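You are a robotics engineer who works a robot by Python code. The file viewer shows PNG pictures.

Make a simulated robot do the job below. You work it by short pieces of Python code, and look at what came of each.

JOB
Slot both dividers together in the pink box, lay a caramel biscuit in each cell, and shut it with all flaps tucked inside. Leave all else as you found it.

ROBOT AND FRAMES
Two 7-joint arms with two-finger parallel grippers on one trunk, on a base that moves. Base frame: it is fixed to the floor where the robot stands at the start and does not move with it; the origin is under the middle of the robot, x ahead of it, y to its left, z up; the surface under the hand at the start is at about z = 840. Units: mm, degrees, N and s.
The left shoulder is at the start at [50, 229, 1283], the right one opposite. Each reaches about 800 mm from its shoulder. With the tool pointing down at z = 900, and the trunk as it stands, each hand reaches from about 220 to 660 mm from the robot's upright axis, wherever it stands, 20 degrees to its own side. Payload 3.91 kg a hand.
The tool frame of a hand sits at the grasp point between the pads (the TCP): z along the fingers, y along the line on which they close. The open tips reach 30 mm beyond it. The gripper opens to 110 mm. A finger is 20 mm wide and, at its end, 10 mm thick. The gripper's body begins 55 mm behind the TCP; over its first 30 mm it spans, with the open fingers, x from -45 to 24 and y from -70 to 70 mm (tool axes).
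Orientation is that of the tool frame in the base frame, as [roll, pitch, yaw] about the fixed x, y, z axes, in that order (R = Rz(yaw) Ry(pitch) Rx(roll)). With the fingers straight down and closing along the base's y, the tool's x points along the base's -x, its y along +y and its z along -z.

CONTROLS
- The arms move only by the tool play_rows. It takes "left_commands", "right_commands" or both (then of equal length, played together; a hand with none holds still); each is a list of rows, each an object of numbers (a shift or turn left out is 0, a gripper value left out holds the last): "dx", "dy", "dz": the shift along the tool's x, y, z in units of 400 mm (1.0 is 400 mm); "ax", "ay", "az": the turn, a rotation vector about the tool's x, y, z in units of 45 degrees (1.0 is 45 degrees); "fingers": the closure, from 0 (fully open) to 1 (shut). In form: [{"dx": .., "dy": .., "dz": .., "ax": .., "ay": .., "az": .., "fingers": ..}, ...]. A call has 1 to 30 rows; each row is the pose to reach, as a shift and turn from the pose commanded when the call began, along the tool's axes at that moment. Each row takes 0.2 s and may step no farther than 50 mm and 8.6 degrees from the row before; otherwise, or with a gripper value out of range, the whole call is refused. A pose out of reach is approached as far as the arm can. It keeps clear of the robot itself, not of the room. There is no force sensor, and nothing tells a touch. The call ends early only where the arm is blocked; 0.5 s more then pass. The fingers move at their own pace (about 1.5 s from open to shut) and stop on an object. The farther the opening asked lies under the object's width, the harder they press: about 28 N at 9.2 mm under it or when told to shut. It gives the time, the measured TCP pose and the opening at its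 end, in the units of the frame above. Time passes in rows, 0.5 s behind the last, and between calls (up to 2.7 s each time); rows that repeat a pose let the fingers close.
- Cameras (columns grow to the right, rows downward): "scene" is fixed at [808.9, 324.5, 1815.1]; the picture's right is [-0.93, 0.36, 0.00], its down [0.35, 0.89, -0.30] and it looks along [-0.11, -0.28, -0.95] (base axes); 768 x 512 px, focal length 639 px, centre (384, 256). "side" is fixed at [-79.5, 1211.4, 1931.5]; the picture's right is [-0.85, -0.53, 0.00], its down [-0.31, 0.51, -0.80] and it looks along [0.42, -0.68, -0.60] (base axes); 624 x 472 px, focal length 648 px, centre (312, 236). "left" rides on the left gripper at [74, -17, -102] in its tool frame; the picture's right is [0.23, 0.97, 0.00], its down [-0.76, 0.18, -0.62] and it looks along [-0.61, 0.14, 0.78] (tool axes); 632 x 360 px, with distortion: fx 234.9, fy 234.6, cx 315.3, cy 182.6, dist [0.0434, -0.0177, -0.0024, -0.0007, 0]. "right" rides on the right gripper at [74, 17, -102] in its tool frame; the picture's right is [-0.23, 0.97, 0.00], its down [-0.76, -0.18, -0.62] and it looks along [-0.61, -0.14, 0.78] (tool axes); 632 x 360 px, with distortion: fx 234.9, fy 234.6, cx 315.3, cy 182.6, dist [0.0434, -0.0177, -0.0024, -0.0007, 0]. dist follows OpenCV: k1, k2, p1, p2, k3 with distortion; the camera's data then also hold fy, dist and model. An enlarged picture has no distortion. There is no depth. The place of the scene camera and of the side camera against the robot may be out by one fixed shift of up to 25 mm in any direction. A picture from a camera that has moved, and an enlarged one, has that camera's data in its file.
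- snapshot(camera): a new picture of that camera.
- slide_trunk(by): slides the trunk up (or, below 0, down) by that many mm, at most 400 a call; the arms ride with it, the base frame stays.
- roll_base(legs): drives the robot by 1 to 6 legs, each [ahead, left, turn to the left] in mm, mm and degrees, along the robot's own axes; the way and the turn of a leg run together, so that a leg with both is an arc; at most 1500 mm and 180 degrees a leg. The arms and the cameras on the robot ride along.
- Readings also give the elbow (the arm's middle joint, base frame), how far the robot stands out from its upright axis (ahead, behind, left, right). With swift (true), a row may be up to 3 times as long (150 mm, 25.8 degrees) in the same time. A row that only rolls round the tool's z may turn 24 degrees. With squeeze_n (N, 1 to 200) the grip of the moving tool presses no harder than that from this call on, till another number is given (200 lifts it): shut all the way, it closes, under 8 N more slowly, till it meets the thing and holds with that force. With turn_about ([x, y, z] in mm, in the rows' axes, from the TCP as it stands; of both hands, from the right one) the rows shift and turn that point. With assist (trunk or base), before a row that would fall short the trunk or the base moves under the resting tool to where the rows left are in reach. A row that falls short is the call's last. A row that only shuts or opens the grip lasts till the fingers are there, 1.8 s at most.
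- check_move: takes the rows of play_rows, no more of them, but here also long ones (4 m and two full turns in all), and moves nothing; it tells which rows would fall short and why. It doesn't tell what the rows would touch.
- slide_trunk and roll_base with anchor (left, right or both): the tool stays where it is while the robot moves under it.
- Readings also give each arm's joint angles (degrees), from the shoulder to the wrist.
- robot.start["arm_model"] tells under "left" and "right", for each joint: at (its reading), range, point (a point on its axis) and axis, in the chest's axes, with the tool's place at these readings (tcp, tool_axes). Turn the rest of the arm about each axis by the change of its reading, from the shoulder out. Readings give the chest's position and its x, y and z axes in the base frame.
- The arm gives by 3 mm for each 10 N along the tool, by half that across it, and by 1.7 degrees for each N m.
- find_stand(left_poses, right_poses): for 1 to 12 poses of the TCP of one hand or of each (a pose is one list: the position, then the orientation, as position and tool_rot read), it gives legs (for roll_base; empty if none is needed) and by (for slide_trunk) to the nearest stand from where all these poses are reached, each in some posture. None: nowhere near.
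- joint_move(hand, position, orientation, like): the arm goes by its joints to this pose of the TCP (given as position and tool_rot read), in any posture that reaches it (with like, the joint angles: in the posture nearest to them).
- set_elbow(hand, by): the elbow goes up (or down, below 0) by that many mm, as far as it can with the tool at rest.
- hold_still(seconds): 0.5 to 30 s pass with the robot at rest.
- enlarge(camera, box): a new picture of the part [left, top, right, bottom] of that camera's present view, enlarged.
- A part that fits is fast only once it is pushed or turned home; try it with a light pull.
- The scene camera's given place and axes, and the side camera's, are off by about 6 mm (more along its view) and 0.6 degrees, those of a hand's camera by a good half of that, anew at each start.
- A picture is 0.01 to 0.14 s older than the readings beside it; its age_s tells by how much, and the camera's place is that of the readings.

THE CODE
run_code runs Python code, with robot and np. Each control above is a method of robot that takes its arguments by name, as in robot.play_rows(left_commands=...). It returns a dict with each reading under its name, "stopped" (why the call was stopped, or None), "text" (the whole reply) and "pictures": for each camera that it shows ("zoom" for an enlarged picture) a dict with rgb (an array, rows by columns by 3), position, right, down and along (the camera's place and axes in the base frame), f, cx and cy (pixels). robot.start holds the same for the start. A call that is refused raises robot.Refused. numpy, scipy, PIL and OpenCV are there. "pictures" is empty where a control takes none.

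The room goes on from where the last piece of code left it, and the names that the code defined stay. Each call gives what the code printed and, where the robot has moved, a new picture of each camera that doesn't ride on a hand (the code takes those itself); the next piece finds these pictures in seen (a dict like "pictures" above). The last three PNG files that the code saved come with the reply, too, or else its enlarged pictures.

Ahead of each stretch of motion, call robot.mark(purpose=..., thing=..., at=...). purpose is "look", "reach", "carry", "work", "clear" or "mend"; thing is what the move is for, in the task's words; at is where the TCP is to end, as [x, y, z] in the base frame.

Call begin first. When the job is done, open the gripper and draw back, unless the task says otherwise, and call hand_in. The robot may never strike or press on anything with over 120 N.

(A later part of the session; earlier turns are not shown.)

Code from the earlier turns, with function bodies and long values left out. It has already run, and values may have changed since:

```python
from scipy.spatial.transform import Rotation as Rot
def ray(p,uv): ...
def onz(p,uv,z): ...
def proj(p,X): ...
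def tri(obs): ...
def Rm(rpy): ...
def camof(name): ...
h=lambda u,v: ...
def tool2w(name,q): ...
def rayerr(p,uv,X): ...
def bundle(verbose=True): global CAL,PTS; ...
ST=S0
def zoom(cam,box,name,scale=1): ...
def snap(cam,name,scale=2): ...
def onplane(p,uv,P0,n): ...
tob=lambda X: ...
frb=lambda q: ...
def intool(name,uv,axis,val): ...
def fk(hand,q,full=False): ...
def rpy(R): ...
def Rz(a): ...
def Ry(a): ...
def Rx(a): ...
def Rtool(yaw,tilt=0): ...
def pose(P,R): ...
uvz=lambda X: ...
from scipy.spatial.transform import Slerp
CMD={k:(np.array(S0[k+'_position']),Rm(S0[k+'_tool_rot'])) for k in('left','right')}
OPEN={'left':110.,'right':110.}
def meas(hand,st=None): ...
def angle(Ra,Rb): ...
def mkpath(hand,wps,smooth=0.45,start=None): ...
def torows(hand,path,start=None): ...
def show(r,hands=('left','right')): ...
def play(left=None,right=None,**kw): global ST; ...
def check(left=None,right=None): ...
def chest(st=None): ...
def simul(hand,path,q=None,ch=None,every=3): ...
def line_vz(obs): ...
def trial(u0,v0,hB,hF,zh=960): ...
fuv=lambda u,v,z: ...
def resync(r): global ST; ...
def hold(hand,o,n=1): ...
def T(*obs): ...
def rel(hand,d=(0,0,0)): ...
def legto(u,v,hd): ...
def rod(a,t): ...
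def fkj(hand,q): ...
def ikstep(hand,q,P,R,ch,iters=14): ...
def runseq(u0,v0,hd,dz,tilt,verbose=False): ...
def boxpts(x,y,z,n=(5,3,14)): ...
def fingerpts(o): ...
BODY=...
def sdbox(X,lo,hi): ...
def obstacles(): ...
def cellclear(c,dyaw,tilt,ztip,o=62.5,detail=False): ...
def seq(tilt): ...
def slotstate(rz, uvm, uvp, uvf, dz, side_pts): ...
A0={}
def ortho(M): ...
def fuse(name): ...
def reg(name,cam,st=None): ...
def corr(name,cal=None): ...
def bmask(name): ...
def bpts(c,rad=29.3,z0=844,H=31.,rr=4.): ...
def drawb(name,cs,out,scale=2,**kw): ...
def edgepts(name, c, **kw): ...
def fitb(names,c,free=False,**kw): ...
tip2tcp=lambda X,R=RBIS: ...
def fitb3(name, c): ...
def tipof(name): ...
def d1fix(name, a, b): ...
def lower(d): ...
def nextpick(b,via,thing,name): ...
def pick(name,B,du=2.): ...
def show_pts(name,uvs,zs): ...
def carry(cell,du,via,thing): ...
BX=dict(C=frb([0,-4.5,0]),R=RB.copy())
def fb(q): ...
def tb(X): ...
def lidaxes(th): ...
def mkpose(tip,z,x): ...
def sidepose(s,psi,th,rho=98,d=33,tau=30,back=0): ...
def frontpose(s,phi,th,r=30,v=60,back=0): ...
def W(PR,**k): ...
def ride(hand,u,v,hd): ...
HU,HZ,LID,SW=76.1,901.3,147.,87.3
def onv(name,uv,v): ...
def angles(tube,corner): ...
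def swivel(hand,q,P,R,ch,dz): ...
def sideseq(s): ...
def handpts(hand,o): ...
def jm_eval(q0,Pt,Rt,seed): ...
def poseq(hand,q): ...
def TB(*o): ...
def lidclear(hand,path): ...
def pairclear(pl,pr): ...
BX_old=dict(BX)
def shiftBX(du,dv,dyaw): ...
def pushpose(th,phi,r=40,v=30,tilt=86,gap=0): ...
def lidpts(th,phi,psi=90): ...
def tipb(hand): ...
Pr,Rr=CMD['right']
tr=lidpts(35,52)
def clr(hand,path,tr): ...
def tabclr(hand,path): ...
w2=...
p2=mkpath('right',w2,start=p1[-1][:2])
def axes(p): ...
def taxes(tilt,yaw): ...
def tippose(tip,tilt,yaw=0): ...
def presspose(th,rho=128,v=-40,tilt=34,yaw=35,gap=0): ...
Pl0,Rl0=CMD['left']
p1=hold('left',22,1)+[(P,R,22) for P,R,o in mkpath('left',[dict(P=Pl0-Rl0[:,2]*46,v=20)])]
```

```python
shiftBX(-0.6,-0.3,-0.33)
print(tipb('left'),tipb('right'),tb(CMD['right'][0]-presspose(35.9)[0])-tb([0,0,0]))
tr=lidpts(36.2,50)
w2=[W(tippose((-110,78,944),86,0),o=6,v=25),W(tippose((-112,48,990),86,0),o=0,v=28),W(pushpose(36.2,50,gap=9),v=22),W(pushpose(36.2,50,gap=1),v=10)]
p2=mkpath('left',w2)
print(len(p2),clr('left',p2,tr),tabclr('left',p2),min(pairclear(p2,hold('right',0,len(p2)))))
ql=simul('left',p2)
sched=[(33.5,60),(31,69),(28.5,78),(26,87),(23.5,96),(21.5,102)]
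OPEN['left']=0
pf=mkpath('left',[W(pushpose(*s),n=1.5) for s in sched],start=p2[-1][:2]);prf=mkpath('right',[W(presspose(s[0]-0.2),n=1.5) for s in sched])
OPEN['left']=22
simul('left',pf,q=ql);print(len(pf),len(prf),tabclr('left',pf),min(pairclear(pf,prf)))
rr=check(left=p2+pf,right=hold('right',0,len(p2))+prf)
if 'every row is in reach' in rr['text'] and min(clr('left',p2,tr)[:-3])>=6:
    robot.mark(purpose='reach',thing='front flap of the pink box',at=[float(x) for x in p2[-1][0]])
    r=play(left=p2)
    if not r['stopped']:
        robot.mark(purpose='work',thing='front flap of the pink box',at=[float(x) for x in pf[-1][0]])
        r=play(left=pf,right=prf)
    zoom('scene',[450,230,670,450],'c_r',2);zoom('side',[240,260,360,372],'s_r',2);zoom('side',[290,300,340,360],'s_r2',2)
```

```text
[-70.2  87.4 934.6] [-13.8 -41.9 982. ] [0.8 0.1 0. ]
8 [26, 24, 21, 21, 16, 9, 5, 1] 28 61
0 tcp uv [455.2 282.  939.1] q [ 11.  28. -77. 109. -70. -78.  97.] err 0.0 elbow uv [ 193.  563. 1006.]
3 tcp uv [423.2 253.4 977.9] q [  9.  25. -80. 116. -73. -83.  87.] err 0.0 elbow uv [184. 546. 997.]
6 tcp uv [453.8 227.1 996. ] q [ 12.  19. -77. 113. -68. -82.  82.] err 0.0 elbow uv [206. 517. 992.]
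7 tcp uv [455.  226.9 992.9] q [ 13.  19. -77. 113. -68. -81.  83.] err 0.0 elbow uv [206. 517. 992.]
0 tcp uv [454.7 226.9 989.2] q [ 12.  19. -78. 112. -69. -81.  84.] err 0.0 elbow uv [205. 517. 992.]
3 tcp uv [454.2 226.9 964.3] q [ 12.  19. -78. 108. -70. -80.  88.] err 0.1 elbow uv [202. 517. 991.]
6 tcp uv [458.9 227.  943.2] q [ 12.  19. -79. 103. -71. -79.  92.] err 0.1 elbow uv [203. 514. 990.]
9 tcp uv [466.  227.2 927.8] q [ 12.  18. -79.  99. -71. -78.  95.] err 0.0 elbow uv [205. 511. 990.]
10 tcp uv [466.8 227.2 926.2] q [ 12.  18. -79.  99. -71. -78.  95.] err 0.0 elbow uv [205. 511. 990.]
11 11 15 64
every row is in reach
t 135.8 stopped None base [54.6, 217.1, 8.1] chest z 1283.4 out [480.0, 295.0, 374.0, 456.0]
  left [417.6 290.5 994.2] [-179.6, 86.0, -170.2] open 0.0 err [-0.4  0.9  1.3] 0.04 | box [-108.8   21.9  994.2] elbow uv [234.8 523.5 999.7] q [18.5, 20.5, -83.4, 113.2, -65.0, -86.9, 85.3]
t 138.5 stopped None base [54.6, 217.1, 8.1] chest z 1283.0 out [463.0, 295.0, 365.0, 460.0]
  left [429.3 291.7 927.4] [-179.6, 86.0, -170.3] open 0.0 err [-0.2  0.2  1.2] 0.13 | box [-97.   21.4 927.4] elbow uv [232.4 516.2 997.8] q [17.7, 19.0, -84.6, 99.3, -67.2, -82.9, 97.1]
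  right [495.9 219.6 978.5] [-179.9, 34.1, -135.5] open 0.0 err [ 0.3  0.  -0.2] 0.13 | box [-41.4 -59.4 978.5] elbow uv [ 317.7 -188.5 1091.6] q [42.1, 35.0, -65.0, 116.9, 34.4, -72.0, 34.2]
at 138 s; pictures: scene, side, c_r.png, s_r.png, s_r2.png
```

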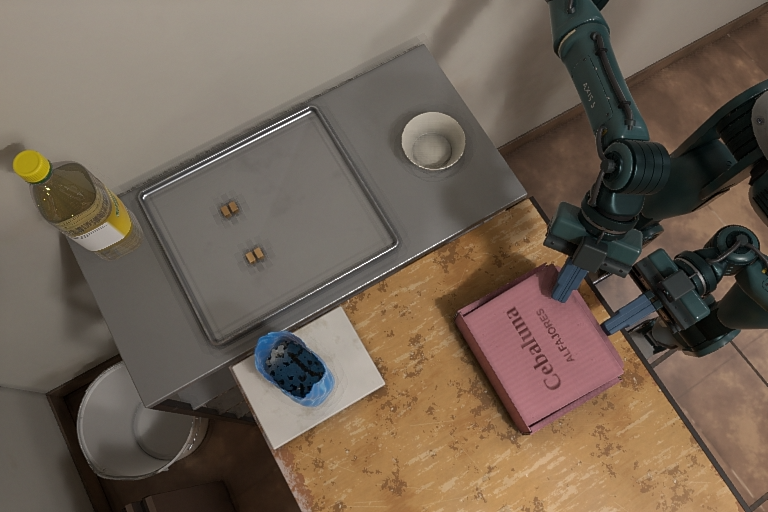

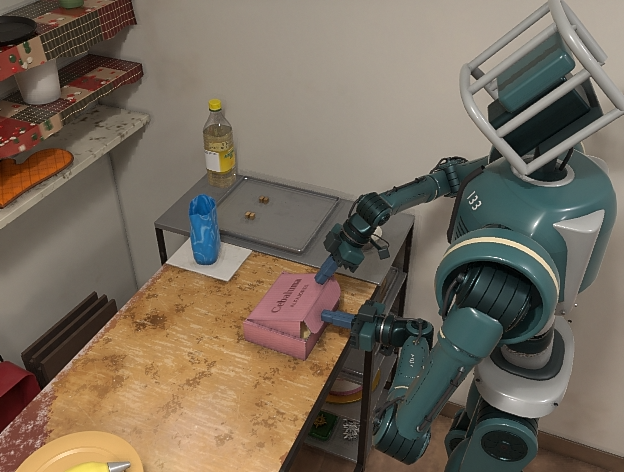

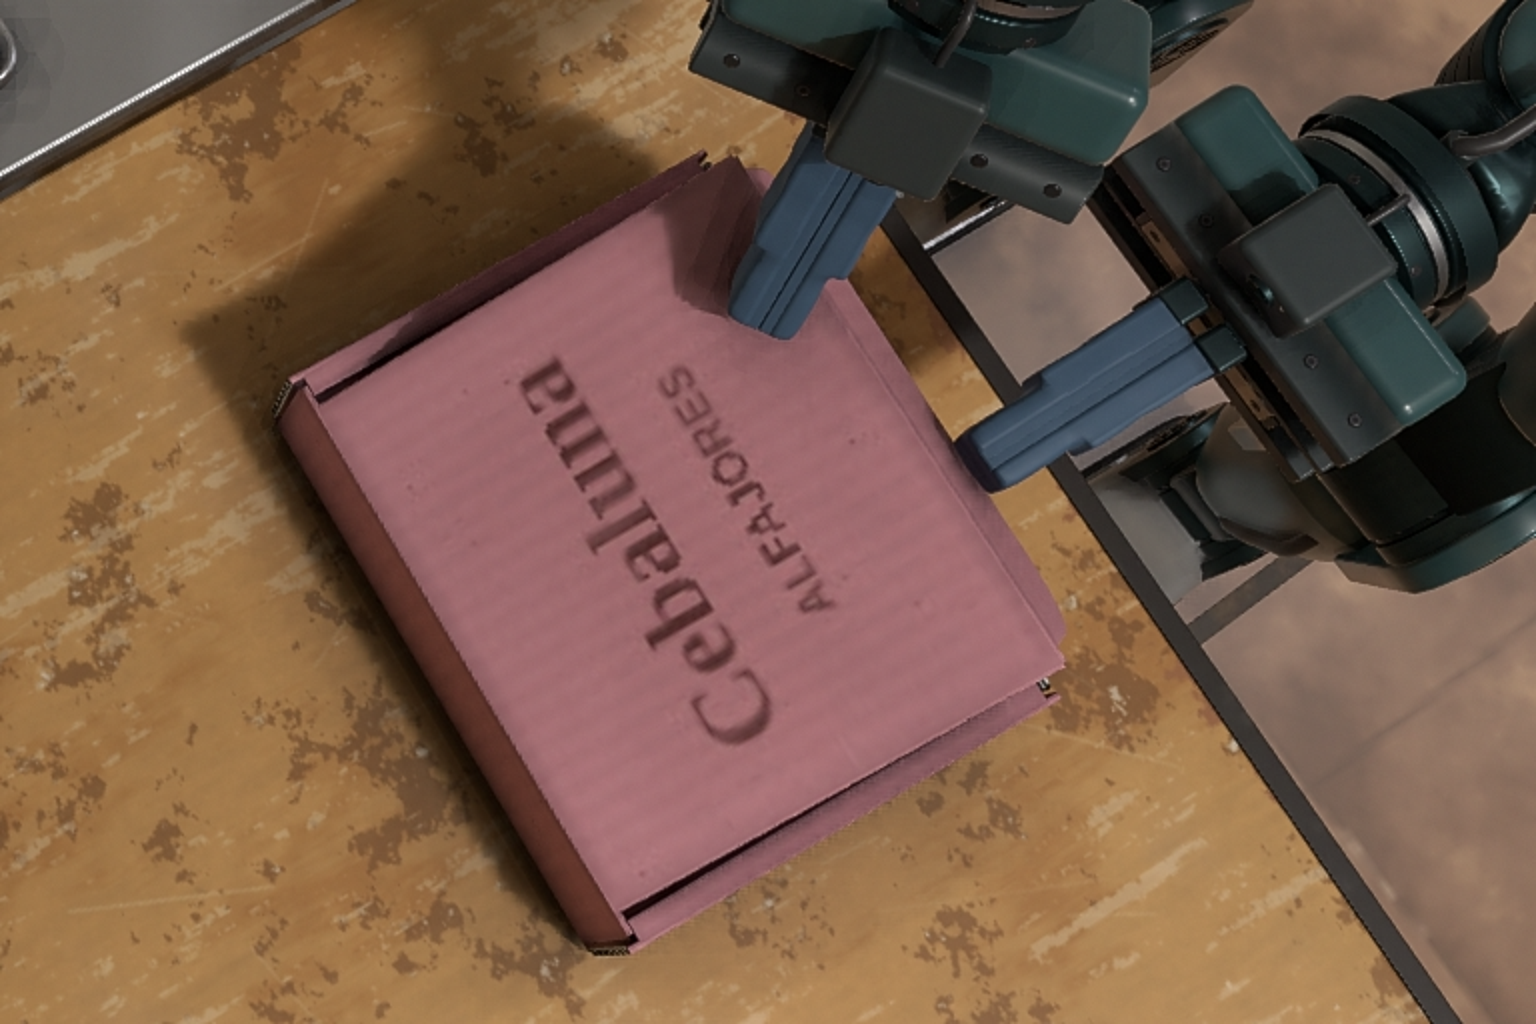

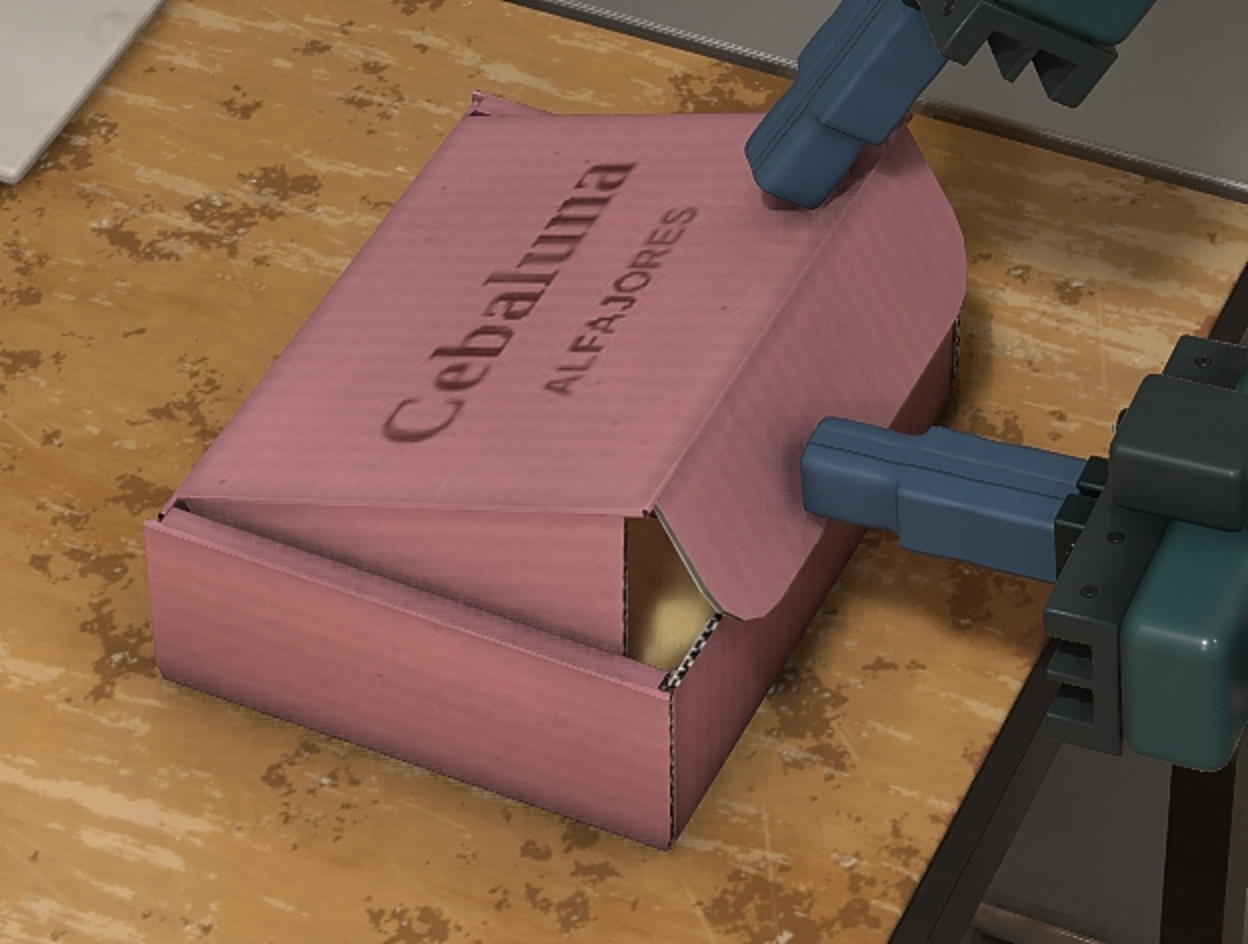

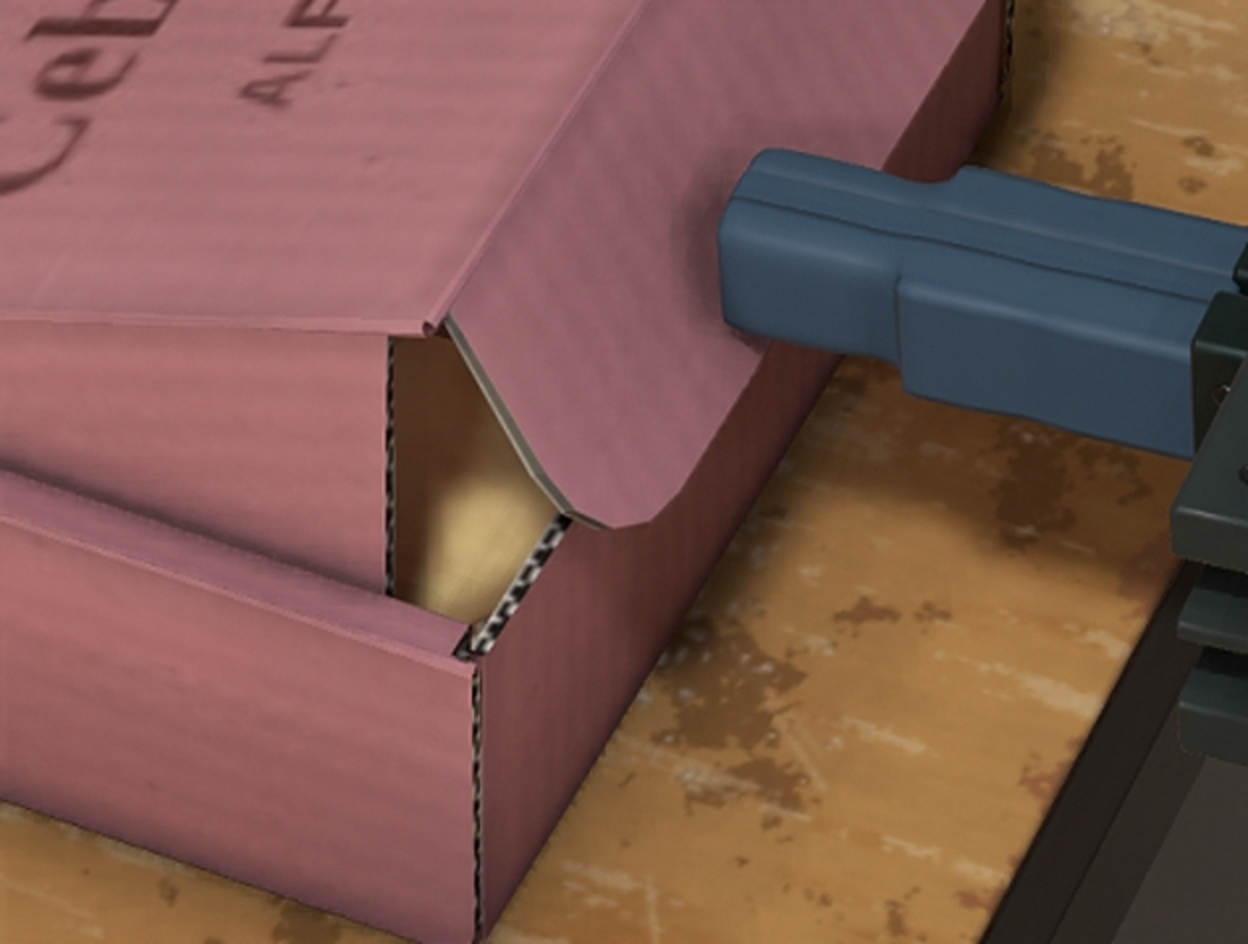

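```python
cs={'BL':T(('s_r',h(145,521)),('c_r',h(633,951)))[0],'BR':T(('s_r',h(473,92)),('c_r',h(292,379)))[0],'FL':T(('s_r',h(671,692)),('c_r',h(1060,699)))[0],'FR':onz(corr('c_r'),h(702,150),899.5)}
NOMC={'BL':(77,99),'BR':(77,-99),'FL':(-77,99),'FR':(-77,-99)}
def refit(cs):
    A=np.array([NOMC[k] for k in cs],float);B=np.array([tb(cs[k])[:2] for k in cs]);print({k:tb(cs[k]).round(1) for k in cs})
    a=A-A.mean(0);b=B-B.mean(0);yaw=np.degrees(np.arctan2((a[:,0]*b[:,1]-a[:,1]*b[:,0]).sum(),(a*b).sum()))
    t=B.mean(0)-Rz(yaw)[:2,:2]@A.mean(0);print('shift',t.round(1),'yaw',round(yaw,2));shiftBX(t[0],t[1],yaw);print({k:tb(cs[k]).round(1) for k in cs})
refit(cs)
print('tube L',TB(('s_r',h(648,514)),('c_r',h(1062,662))))
angles(onv('s_r2',(430,328),87.4),onv('s_r2',(577,519),76.3))
print('flap tip',onv('s_r2',(650,522),62))
print(tipb('left'),tipb('right'))
zoom('left',[170,0,460,200],'l_r',2);snap('right','r_r')
```

```text
{'BL': array([ 98.1,  92.8, 900.1]), 'BR': array([  90.4, -104.3,  899.9]), 'FL': array([-56. ,  98.9, 900.7]), 'FR': array([-63.8, -99.3, 899.5])}
shift [17.2 -2.9] yaw -2.17
{'BL': array([ 77.2,  98.8, 900.1]), 'BR': array([ 77. , -98.5, 899.9]), 'FL': array([-77. ,  99. , 900.7]), 'FR': array([-77.2, -99.3, 899.5])}
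tube L (array([-65.4,  86.4, 948.7]), array([0.2, 0.2]))
tube [-65.6  87.4 950.1] corner [-82.7  76.3 910.3] lid 19.0 len 149.8 flap fold 85.7 len 43.3
flap tip [-87.5  62.  898.6]
[-86.5  29.7 924.1] [-46.6 -41.  953.9]
at 138 s; pictures: l_r.png, r_r.png
```

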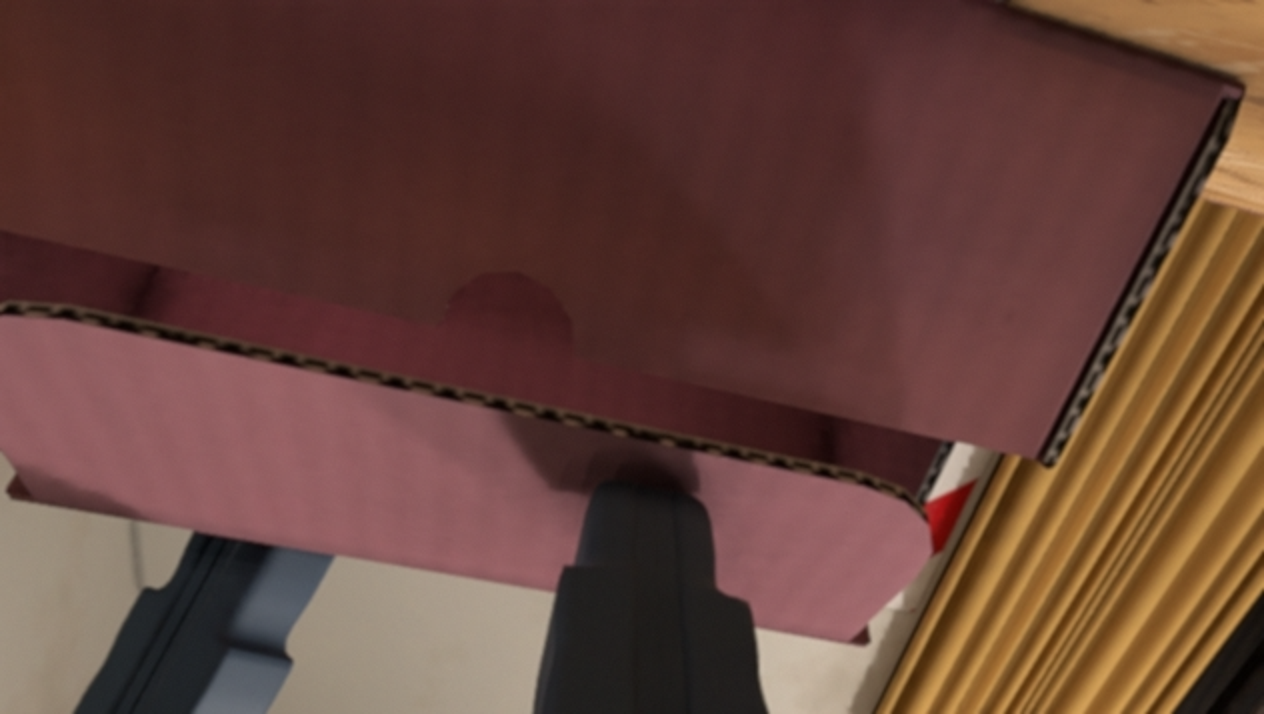

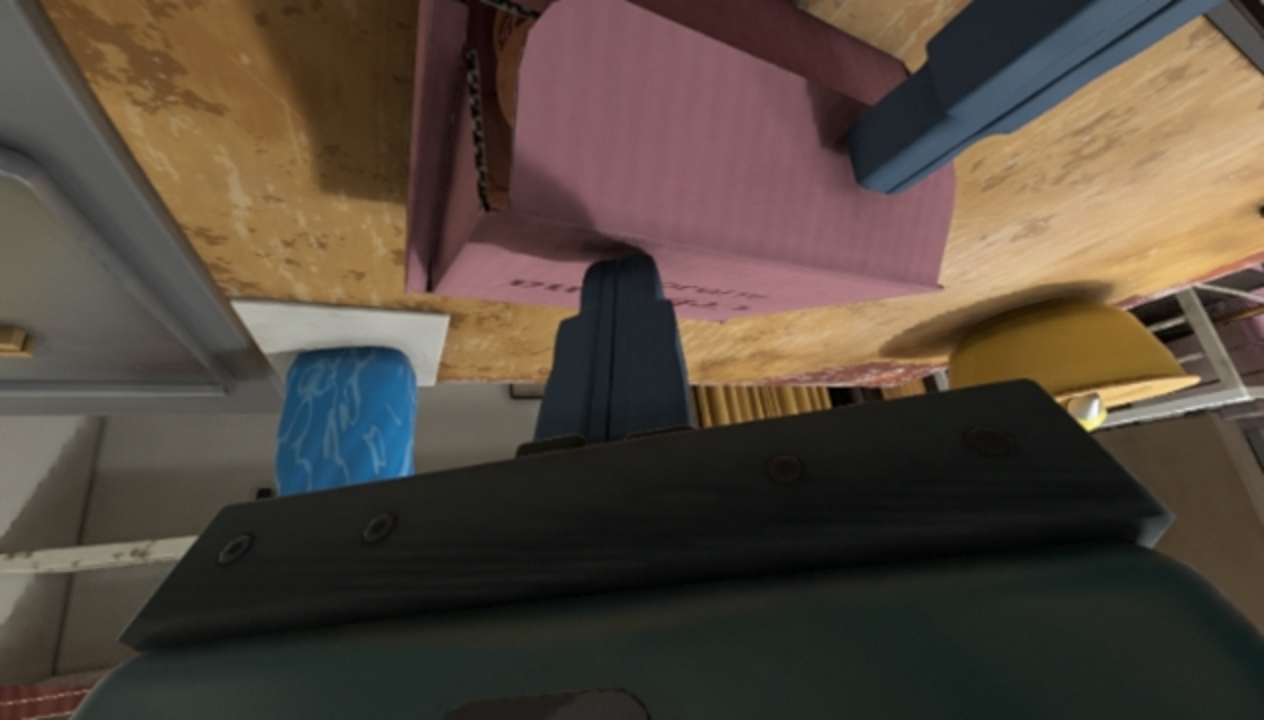

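```python
def ray2(name,uv):
    a=onv(name,uv,0);b=onv(name,uv,50);return a[[0,2]],(b-a)[[0,2]]/np.linalg.norm((b-a)[[0,2]])
def cross2(*obs):
    A=np.zeros((2,2));b=np.zeros(2);L=[ray2(*o) for o in obs]
    for p,d in L:M=np.eye(2)-np.outer(d,d);A+=M;b+=M@p
    x=np.linalg.solve(A,b);return x.round(1),[round(float((x-p)[0]*d[1]-(x-p)[1]*d[0]),1) for p,d in L]
print('flap tip outer',cross2(('l_r',(500,408)),('r_r',(750,53)),('s_r2',(750,383)),('c_r',(1008,524))))
print('fixed only',cross2(('s_r2',(750,383)),('c_r',(1008,524))))
print('crease',cross2(('l_r',(400,567)),('s_r2',(550,128)),('c_r',(1000,565))))
print('wall top',cross2(('l_r',(700,387)),('s_r2',(530,585))))
print('tips L',tipb('left'),[onv('s_r2',p,39.7).round(1) for p in[(722,325),(720,232)]],tb(onz(corr('c_r'),h(975,465),934)))
```

```text
flap tip outer (array([-92.1, 905.8]), [-0.5, -0.5, 0.0, 0.7])
fixed only (array([-91.8, 904.9]), [0.0, 0.0])
crease (array([-64.8, 952.8]), [-0.5, 0.4, 0.7])
wall top (array([-78.1, 900.9]), [-0.0, 0.0])
tips L [-86.5  29.7 924.1] [array([-88.6,  39.7, 917.7]), array([-88.1,  39.7, 935.5])] [-81.9  27.1 934. ]
at 138 s; pictures: none, as the robot has not moved
```

```python
HU=75.3
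def tp(PR): return tb(PR[0]+30*PR[1][:,2]).round(1)
print(tipb('left'),[tp(pushpose(19,79,r=r_)) for r_ in(38,40,42)])
print(tipb('right'),tp(presspose(19,rho=141)))
PK=dict(rho=48,v=15,tilt=27,yaw=50)
w=[W(presspose(22,rho=128,v=-34,gap=4,tilt=33,yaw=37),v=14),W(presspose(23.5,rho=62,v=11,gap=5,tilt=27,yaw=50),v=26),W(presspose(23.5,gap=0.5,**PK),v=10)]
pr=mkpath('right',w)
pl=mkpath('left',[W(pushpose(23.5,79,r=41),n=4)])
pl=hold('left',0,1)+pl;pl=pl+[pl[-1]]*(len(pr)-len(pl))
def fullclr(hand,PR,tr,o=0):
    B=np.vstack([fingerpts(o),handpts(hand,o)]);d=tr.query(tb(B@PR[1].T+PR[0]))[0]-1.5;far=B[:,2]<-50;return round(d[~far].min(),1),round(d[far].min(),1)
tr=lidpts(23.5,79)
print(len(pr),[fullclr('right',p,tr) for p in pr],pairclear(pl,pr))
qr=simul('right',pr)
for th in(16,10,-2):print(th,fullclr('right',presspose(th,**PK),lidpts(th,95)),tabclr('right',[(*presspose(th,**PK),0)]))
print('left at end: table',tabclr('left',[(*pushpose(16.5,99.5,r=35),0)]),sdbox(tb(handpts('left',0)@pushpose(16.5,99.5,r=35)[1].T+pushpose(16.5,99.5,r=35)[0]),[-150,-600,0],[500,900,842]).min())
check(left=pl,right=pr)
```

```text
[-86.5  29.7 924.1] [array([-83.2,  30. , 925.8]), array([-84.2,  30. , 924.1]), array([-85.2,  30. , 922.4])]
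[-46.6 -41.  953.9] [-45.9 -42.1 953.3]
8 [(np.float64(-0.8), np.float64(57.9)), (np.float64(-1.0), np.float64(56.0)), (np.float64(0.7), np.float64(51.8)), (np.float64(1.6), np.float64(47.2)), (np.float64(2.8), np.float64(42.2)), (np.float64(2.7), np.float64(32.5)), (np.float64(0.3), np.float64(25.0)), (np.float64(-0.2), np.float64(22.0))] [71, 73, 74, 76, 70, 68, 67, 67]
0 tcp uv [526.5 148.  980.1] q [ 43.  35. -65. 116.  35. -73.  34.] err 0.0 elbow uv [ 322. -186. 1093.]
3 tcp uv [575.  176.1 972.7] q [ 49.  27. -66. 101.  44. -71.  22.] err 0.0 elbow uv [ 358. -148. 1103.]
6 tcp uv [615.6 200.8 955. ] q [ 54.  19. -67.  84.  51. -68.   9.] err 0.0 elbow uv [ 382. -107. 1112.]
7 tcp uv [618.2 201.7 952.7] q [ 54.  18. -67.  83.  51. -67.   8.] err 0.0 elbow uv [ 383. -105. 1112.]
16 (np.float64(-0.5), np.float64(32.9)) 18
10 (np.float64(-0.6), np.float64(42.9)) 13
-2 (np.float64(-0.7), np.float64(63.3)) 3
left at end: table 7 44.57915259460256
every row is in reach
at 138 s; pictures: scene, side
```

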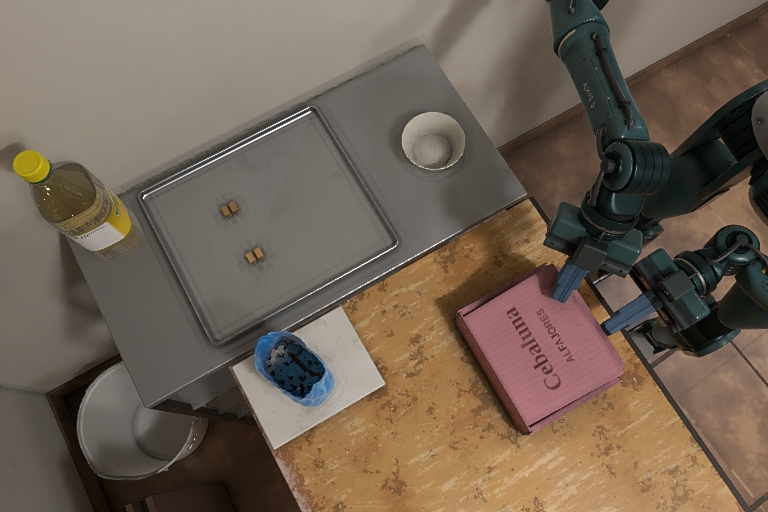

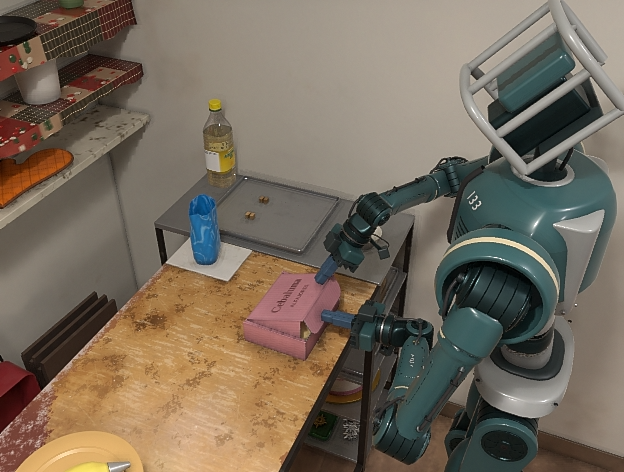

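```python
w=[W(presspose(23.5,rho=132,v=-36,gap=3,tilt=33,yaw=36.5),v=11),W(presspose(23.5,rho=62,v=11,gap=5,tilt=27,yaw=50),v=26),W(presspose(23.5,gap=0,**PK),v=9)]
pr=mkpath('right',w)
pl=hold('left',0,1)+mkpath('left',[W(pushpose(23.5,79,r=40,gap=2),n=4)])
print(len(pr),len(pl))
robot.mark(purpose='mend',thing='lid of the pink box',at=[float(x) for x in pr[-1][0]])
r=play(left=pl,right=pr)
zoom('scene',[440,230,660,450],'c_s',2);zoom('side',[236,260,356,372],'s_s',2);snap('right','r_s')
```

```text
9 7
t 140.9 stopped None base [54.6, 217.1, 8.1] chest z 1283.0 out [572.0, 295.0, 375.0, 376.0]
  left [432.1 293.7 938.9] [-179.5, 86.1, -172.0] open 0.0 err [ 0.4  0.5 -1.1] 0.27 | box [-94.   23.  938.9] elbow uv [ 234.8  522.5 1000.9] q [18.5, 20.9, -84.4, 102.7, -66.4, -81.4, 95.4]
  right [584.2 287.5 951.9] [-179.6, 26.9, -122.7] open 0.0 err [ 1.3 -0.3 -0.3] 0.39 | box [ 55.7  -4.8 951.9] elbow uv [ 378.8 -102.9 1107.5] q [53.5, 17.6, -66.9, 82.7, 50.7, -67.7, 7.6]
at 141 s; pictures: scene, side, c_s.png, s_s.png, r_s.png
```

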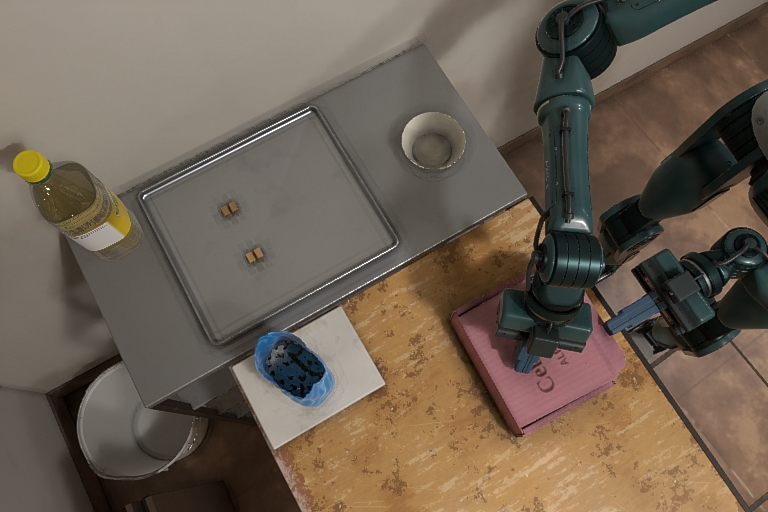

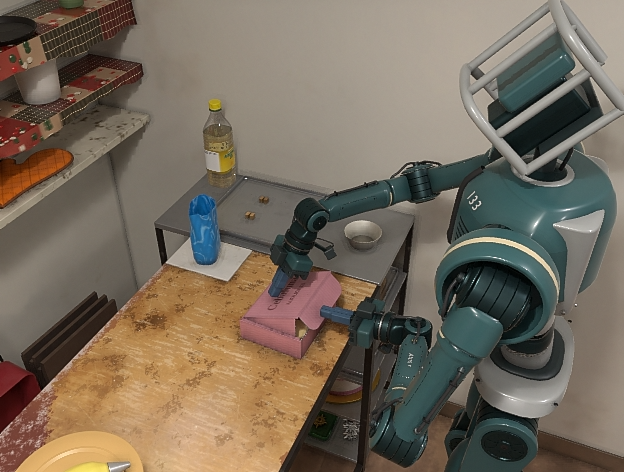

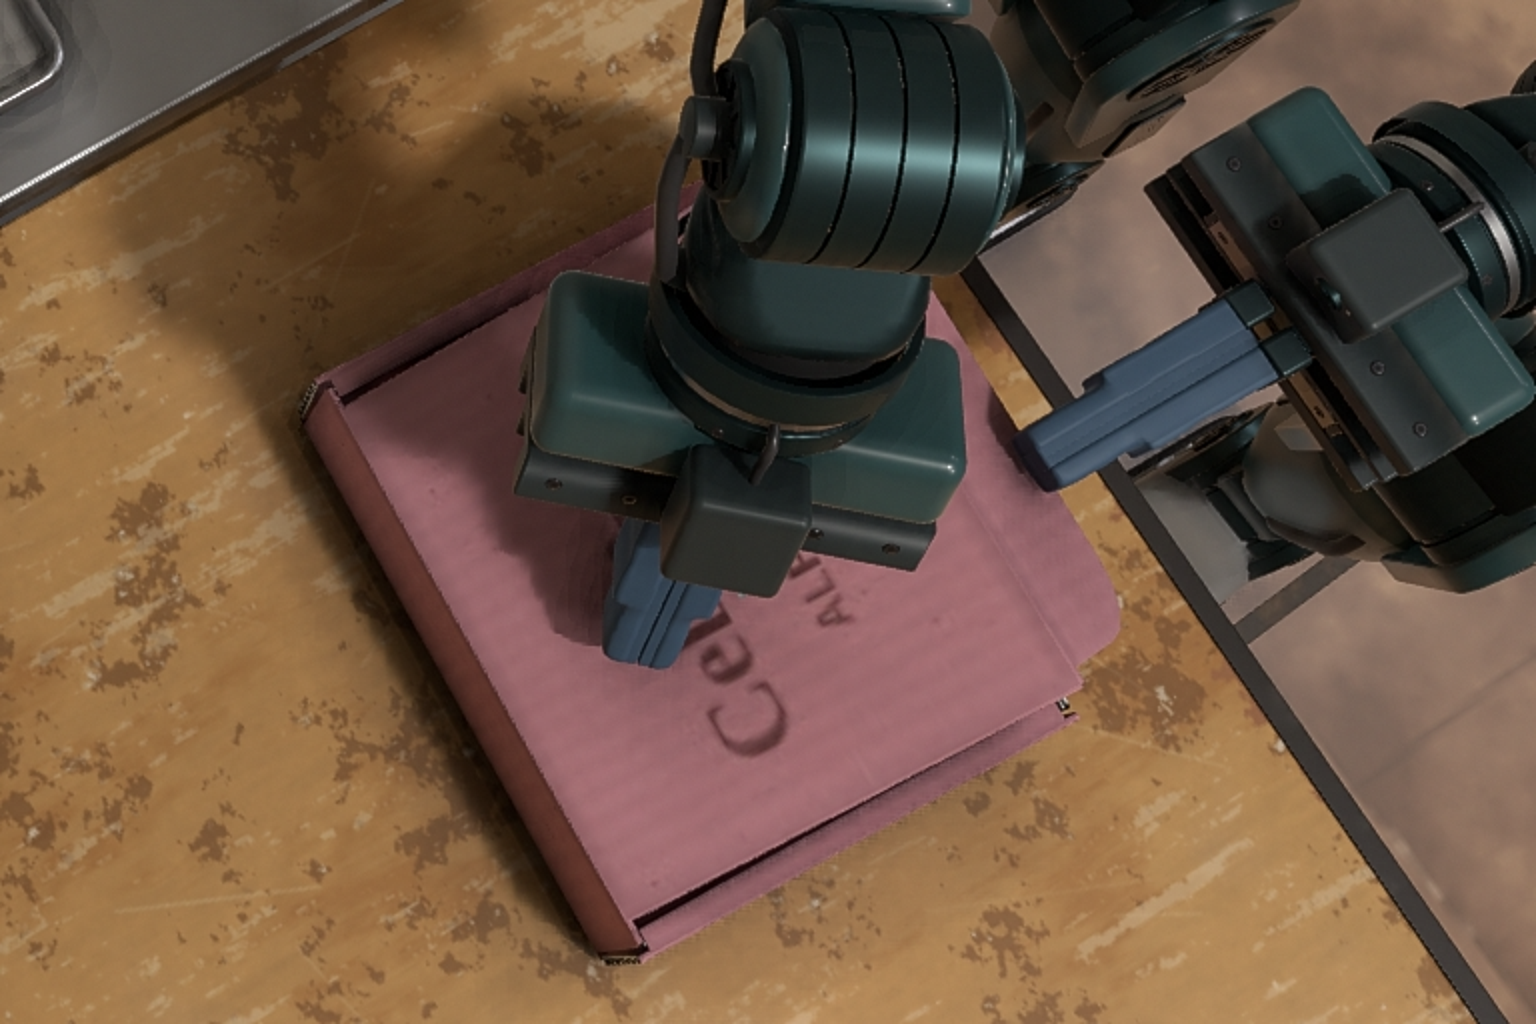

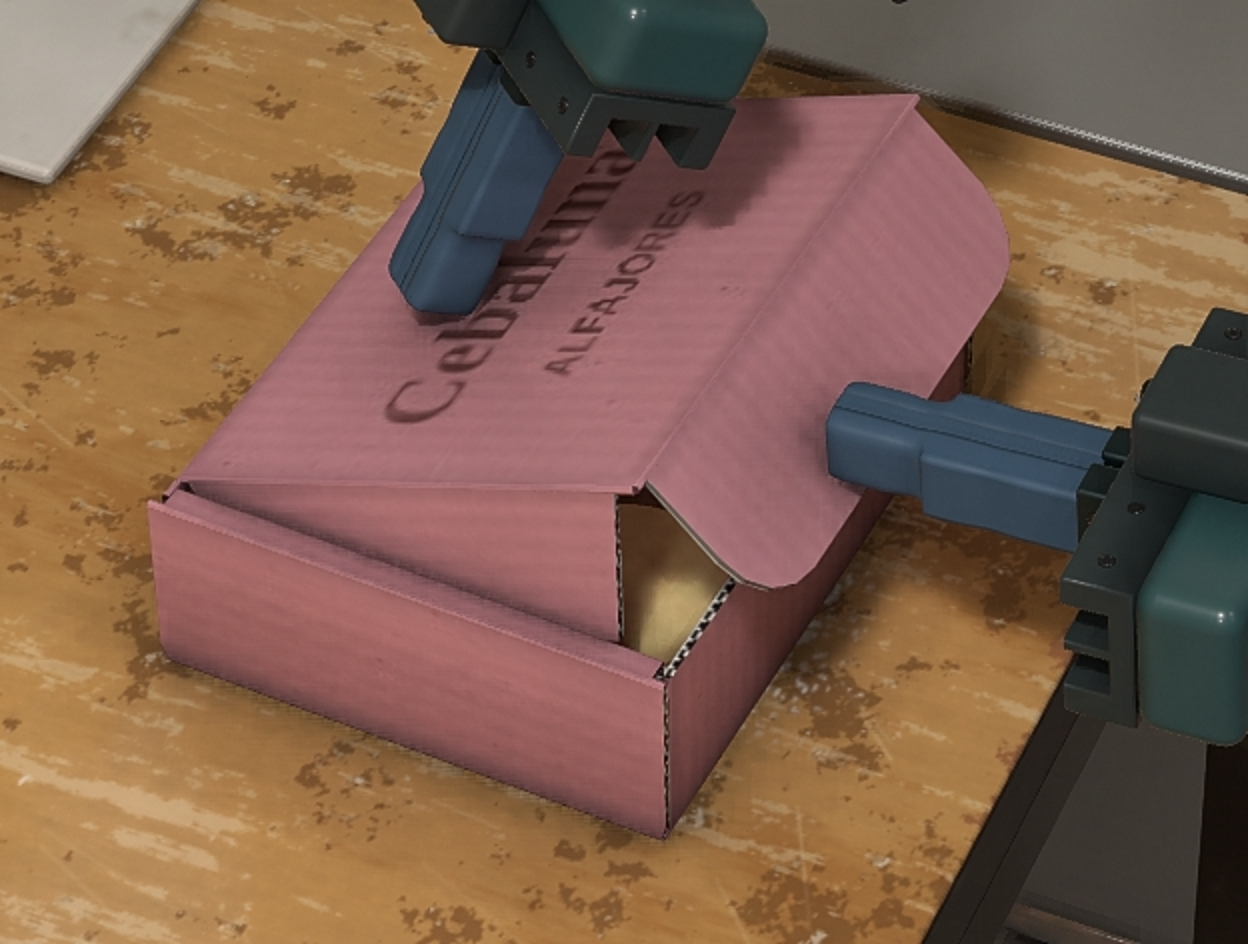

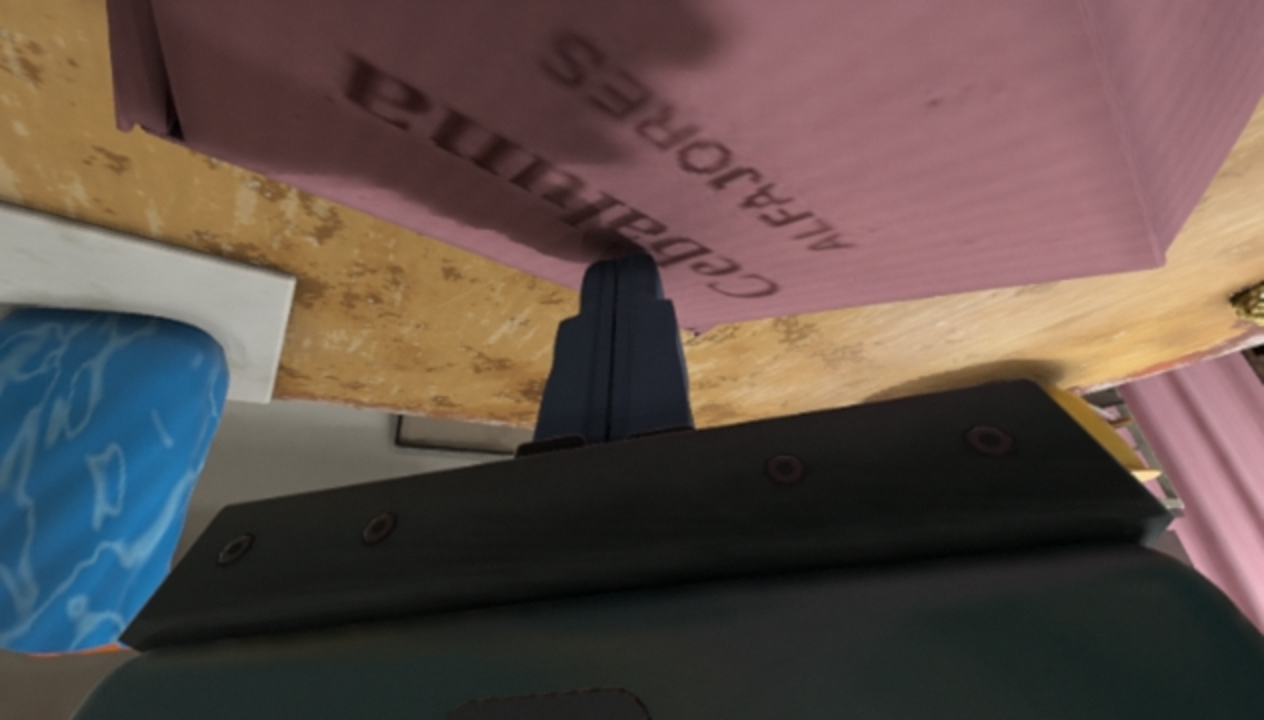

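```python
cs={'BL':T(('s_s',h(149,501)),('c_s',h(643,961)))[0],'BR':onz(corr('c_s'),h(317,379),899.5),'FL':T(('s_s',h(666,683)),('c_s',h(1078,718)))[0]}
refit(cs)
tL=TB(('s_s',h(635,489)),('c_s',h(1080,688)));print('tube L',tL,np.degrees(np.arctan2(tL[0][2]-HZ,HU-tL[0][0])))
print('flap tip outer',cross2(('s_s',(830,535)),('c_s',(1080,525))))
print(tipb('left'),tipb('right'),[tp(presspose(a,**{**PK,'rho':56})) for a in(19,20,21,22)])
print('box centre moved in all',BX['C']-BX_old['C'], uvz(BX['C']))
```

```text
{'BL': array([ 88.2,  95.8, 900.4]), 'BR': array([  82.4, -102.2,  899.5]), 'FL': array([-66.3,  99.6, 900. ])}
shift [ 8.2 -1.2] yaw -1.54
{'BL': array([ 77.3,  99.1, 900.4]), 'BR': array([ 76.8, -98.9, 899.5]), 'FL': array([-77.2,  98.8, 900. ])}
tube L (array([-63. ,  87.5, 953.4]), array([0.6, 0.6])) 20.64225880865032
flap tip outer (array([-101.5,  921.1]), [-0.0, 0.0])
[-93.2  28.8 937.9] [ 35.3  18.2 925.5] [array([ 34.8,  16. , 924.7]), array([ 35.2,  16. , 925.6]), array([ 35.6,  16. , 926.5]), array([ 36. ,  16. , 927.4])]
box centre moved in all [28.2 -2.2  0. ] [590.9 195.3   0. ]
at 141 s; pictures: none, as the robot has not moved
```

```python
import itertools
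# group BODY into its boxes
for i in range(0,189,27):print(BODY[i:i+27].min(0),BODY[i:i+27].max(0))
zoom('side',[260,210,350,310],'s_hand',2)
```

```text
[ -24.  -55. -100.] [-24.  55. -55.]
[ -24.  -55. -100.] [  0.  55. -55.]
[   0.  -55. -100.] [ 24.  55. -55.]
[ -45.  -16. -105.] [ 24.  55. -55.]
[  65.    0. -130.] [108.  34. -88.]
[ -45.  -45. -230.] [   0.   45. -100.]
[   0.  -45. -230.] [  45.   45. -100.]
at 141 s; pictures: s_hand.png
```

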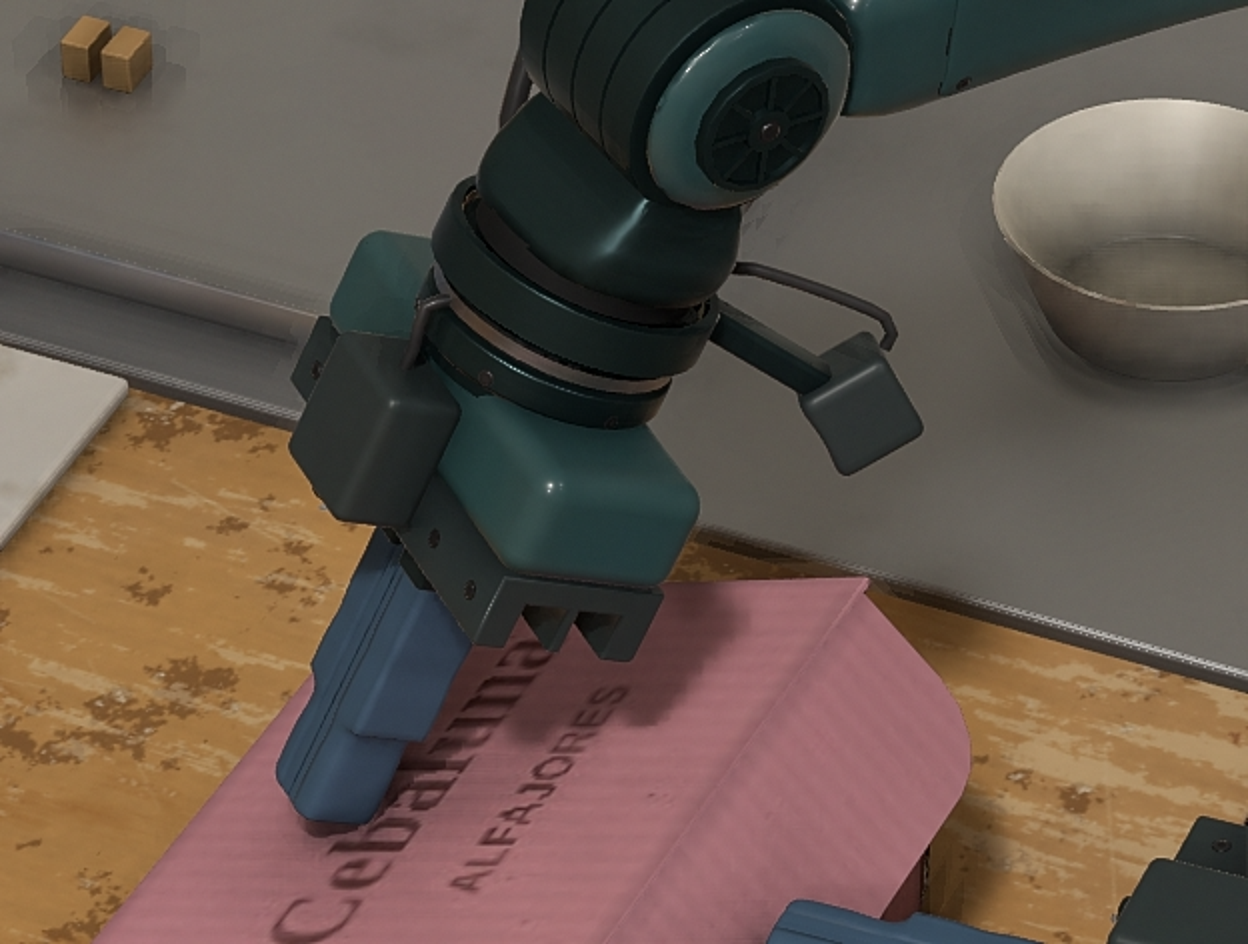

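```python
def surf(x,y,z,d=6):
    n=[max(2,int(np.ceil((b-a)/d))+1) for a,b in(x,y,z)];p=boxpts(x,y,z,n)
    return p[((np.isclose(p,[x[0],y[0],z[0]]))|(np.isclose(p,[x[1],y[1],z[1]]))).any(1)]
DB=np.vstack([surf((-24,24),(-55,55),(-100,-55)),surf((-45,-24),(-16,16),(-105,-55)),surf((65,108),(0,34),(-130,-88)),surf((40,70),(0,30),(-145,-115)),surf((-45,45),(-45,45),(-230,-100),10)])
def fpts(o): return np.vstack([surf((-10,10),(o/2,o/2+10),(2,30),3),surf((-11,11),(o/2,o/2+14.8),(-55,2),4)])
def rotR(tilt,yaw,g):
    z,x0=taxes(tilt,yaw);y0=np.cross(z,x0);c_,s_=np.cos(np.radians(g)),np.sin(np.radians(g))
    x=c_*x0+s_*y0;return np.array([x,np.cross(z,x),z]).T
UB=77.3
def stopfit(th,tilt,yaw,g,o,vA,gapA=0,gapB=0):
    R=rotR(tilt,yaw,g);B=fpts(o)@R.T;A=(fpts(o)*[1,-1,1])@R.T;e,n=lidaxes(th);t=np.array([30,0,930.])
    for _ in range(6):
        d=-((B+t-[HU,0,HZ])@n)-1.5;i=d.argmin();t[2]-=(d[i]-gapB)/np.cos(np.radians(th))
        m=(A+t)[:,2]<901.5
        if not m.any():return None
        j=np.where(m)[0][(A[m,0]).argmin()];t[0]+=UB+gapA-(A[j,0]+t[0])
    tipA=R@np.array([10,-o/2,30.]);t[1]=vA-tipA[1]
    return t,R,A[j]+t,B[i]+t,(A+t)[:,2].min()
def boxclear(X,th):
    e,n=lidaxes(th);Y=X-[HU,0,HZ];L=np.c_[Y@e,Y[:,1],Y@n]
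    return min(sdbox(X,[-77,-99,841],[77.3,99,900]).min(),sdbox(L,[0,-89,-1.5],[150,89,52]).min(),X[:,2].min()-842)
qr0=np.array(ST['right_joint angles']);res=[]
for tilt,yaw,g,o,vA in itertools.product((25,32,40,48),(85,95,105,115,125),(10,20,30,40),(70,90,108),(5,)):
    f=stopfit(23,tilt,yaw,g,o,vA)
    if f is None or f[4]>889 or f[4]<868:continue
    f2=stopfit(-1.5,tilt,yaw,g,o,vA)
    c1=boxclear(DB@f[1].T+f[0],23);c2=boxclear(DB@f2[1].T+f2[0],-1.5)
    P=fb(f[0]);R=BX['R']@f[1];q=qr0
    for P_,R_,o_ in mkpath('right',[dict(P=P,R=R,w=15,v=80)]):q,e,el=ikstep('right',q,P_,R_,chest())
    q2,e2,el2=ikstep('right',q,fb(f2[0]),R,chest())
    res.append((tilt,yaw,g,o,f[2].round(0),f[3].round(0),round(f[4]),round(f2[4]),round(c1),round(c2),q.round(0),round(e,1),round(e2,1),round(angle(R,CMD['right'][1]))))
for x in res:
    if min(x[8],x[9])>=8 and x[7]>=848:print(*x)
```

```text
48 95 40 70 [ 77.   5. 892.] [ 21.  30. 926.] 888 863 20 12 [ 52.  12. -52.  51.  91. -68. -36.] 0.0 0.0 33
48 105 40 90 [ 77.   5. 892.] [  1.  25. 935.] 887 853 35 9 [ 55.   9. -53.  43.  94. -76. -47.] 0.0 0.0 37
48 115 40 90 [ 77.   5. 893.] [ -2.  11. 936.] 888 853 45 15 [ 62.   1. -53.  23.  95. -85. -63.] 0.0 5.5 44
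48 125 40 90 [ 77.   5. 892.] [ -1.  -3. 935.] 888 853 50 20 [ 68.  -6. -55.   7.  95. -91. -77.] 12.5 22.4 51
at 141 s; pictures: none, as the robot has not moved
```

```python
SP=dict(tilt=50,yaw=100,g=41,o=84,vA=12)
def stoppose(th,gapA=0,gapB=0):
    f=stopfit(th,gapA=gapA,gapB=gapB,**SP);return fb(f[0]),BX['R']@f[1]
for th in(23,20,16,8,-1.5):
    f=stopfit(th,**SP);print(th,f[0].round(1),'A',f[2].round(1),'B',f[3].round(1),'low',round(f[4]),'body',round(boxclear(DB@f[1].T+f[0],th)))
Pc,Rc_=CMD['right'];Pe,Re=stoppose(23,gapA=13,gapB=3)
Rm=Slerp([0,1],Rot.from_matrix([Rc_,Re]))(0.5).as_matrix()
Rb=BX['R'].T@Rm;B=fpts(84)@Rb.T;A=(fpts(84)*[1,-1,1])@Rb.T;e,n=lidaxes(23)
t=np.array([0,tb(Pe)[1]*0.6+tb(Pc)[1]*0.4,950.]);t[0]=UB+13-A[A[:,2]<A[:,2].min()+15,0].min()
t[2]-=((-((B+t-[HU,0,HZ])@n)-1.5).min()-7)/np.cos(np.radians(23))
w=[dict(P=Pc+[0,0,8],o=6,n=1),dict(P=fb(t),R=Rm,o=84,n=6),dict(P=Pe,R=Re,n=4),W(stoppose(23,gapA=1),n=2)]
pr=mkpath('right',w)
def fclear(P,R,o,th):
    return round(min(boxclear(tb((fpts(o)*[1,s,1])@R.T+P),th) for s in(1,-1)),1)
os_=[0,0]+[p[2] for p in pr]+[84,84]
for i,(P,R,o) in enumerate(pr):print(i,tb(P).round(0),round(o),[fclear(P,R,os_[i+k],21) for k in(0,2,3)],round(boxclear(tb(DB@R.T+P),23)))
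print(pairclear(hold('left',0,len(pr)),pr))
qr=simul('right',pr)
check(right=pr+mkpath('right',[W(stoppose(a)) for a in(16,8,-1.5)],start=pr[-1][:2]))
```

```text
23 [ 52.6   7.2 935.1] A [ 77.3  12.  889. ] B [  8.7  35.9 931.2] low 884 body 20
20 [ 52.6   7.2 931.1] A [ 77.3  12.  884.9] B [  8.7  35.9 927.1] low 880 body 21
16 [ 52.6   7.2 925.9] A [ 77.3  12.  879.7] B [  8.7  35.9 922. ] low 875 body 22
8 [ 52.6   7.2 916.1] A [ 77.3  12.  870. ] B [  8.7  35.9 912.2] low 865 body 14
-1.5 [ 52.6   7.2 905. ] A [ 77.3  12.  858.8] B [  8.7  35.9 901.1] low 854 body 5
Traceback (most recent call last):
  File "code115", line 12, in stopfit
    R=rotR(tilt,yaw,g);B=fpts(o)@R.T;A=(fpts(o)*[1,-1,1])@R.T;e,n=lidaxes(th);t=np.array([30,0,930.])
  File "code115", line 8, in rotR
    z,x0=taxes(tilt,yaw);y0=np.cross(z,x0);c_,s_=np.cos(np.radians(g)),np.sin(np.radians(g))
         ~~~~~^^^^^^^^^^
  File "code106", line 4, in taxes
    t=np.radians(tilt);return Rz(yaw)@np.array([np.sin(t),0,-np.cos(t)]),Rz(yaw)@np.array([-np.cos(t),0,-np.sin(t)])
                              ~~^^^^^
  File "code13", line 14, in Rz
    def Rz(a): return Rm([0,0,a])
                      ~~^^^^^^^^^
TypeError: 'numpy.ndarray' object is not callable
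at 141 s; pictures: none, as the robot has not moved
```

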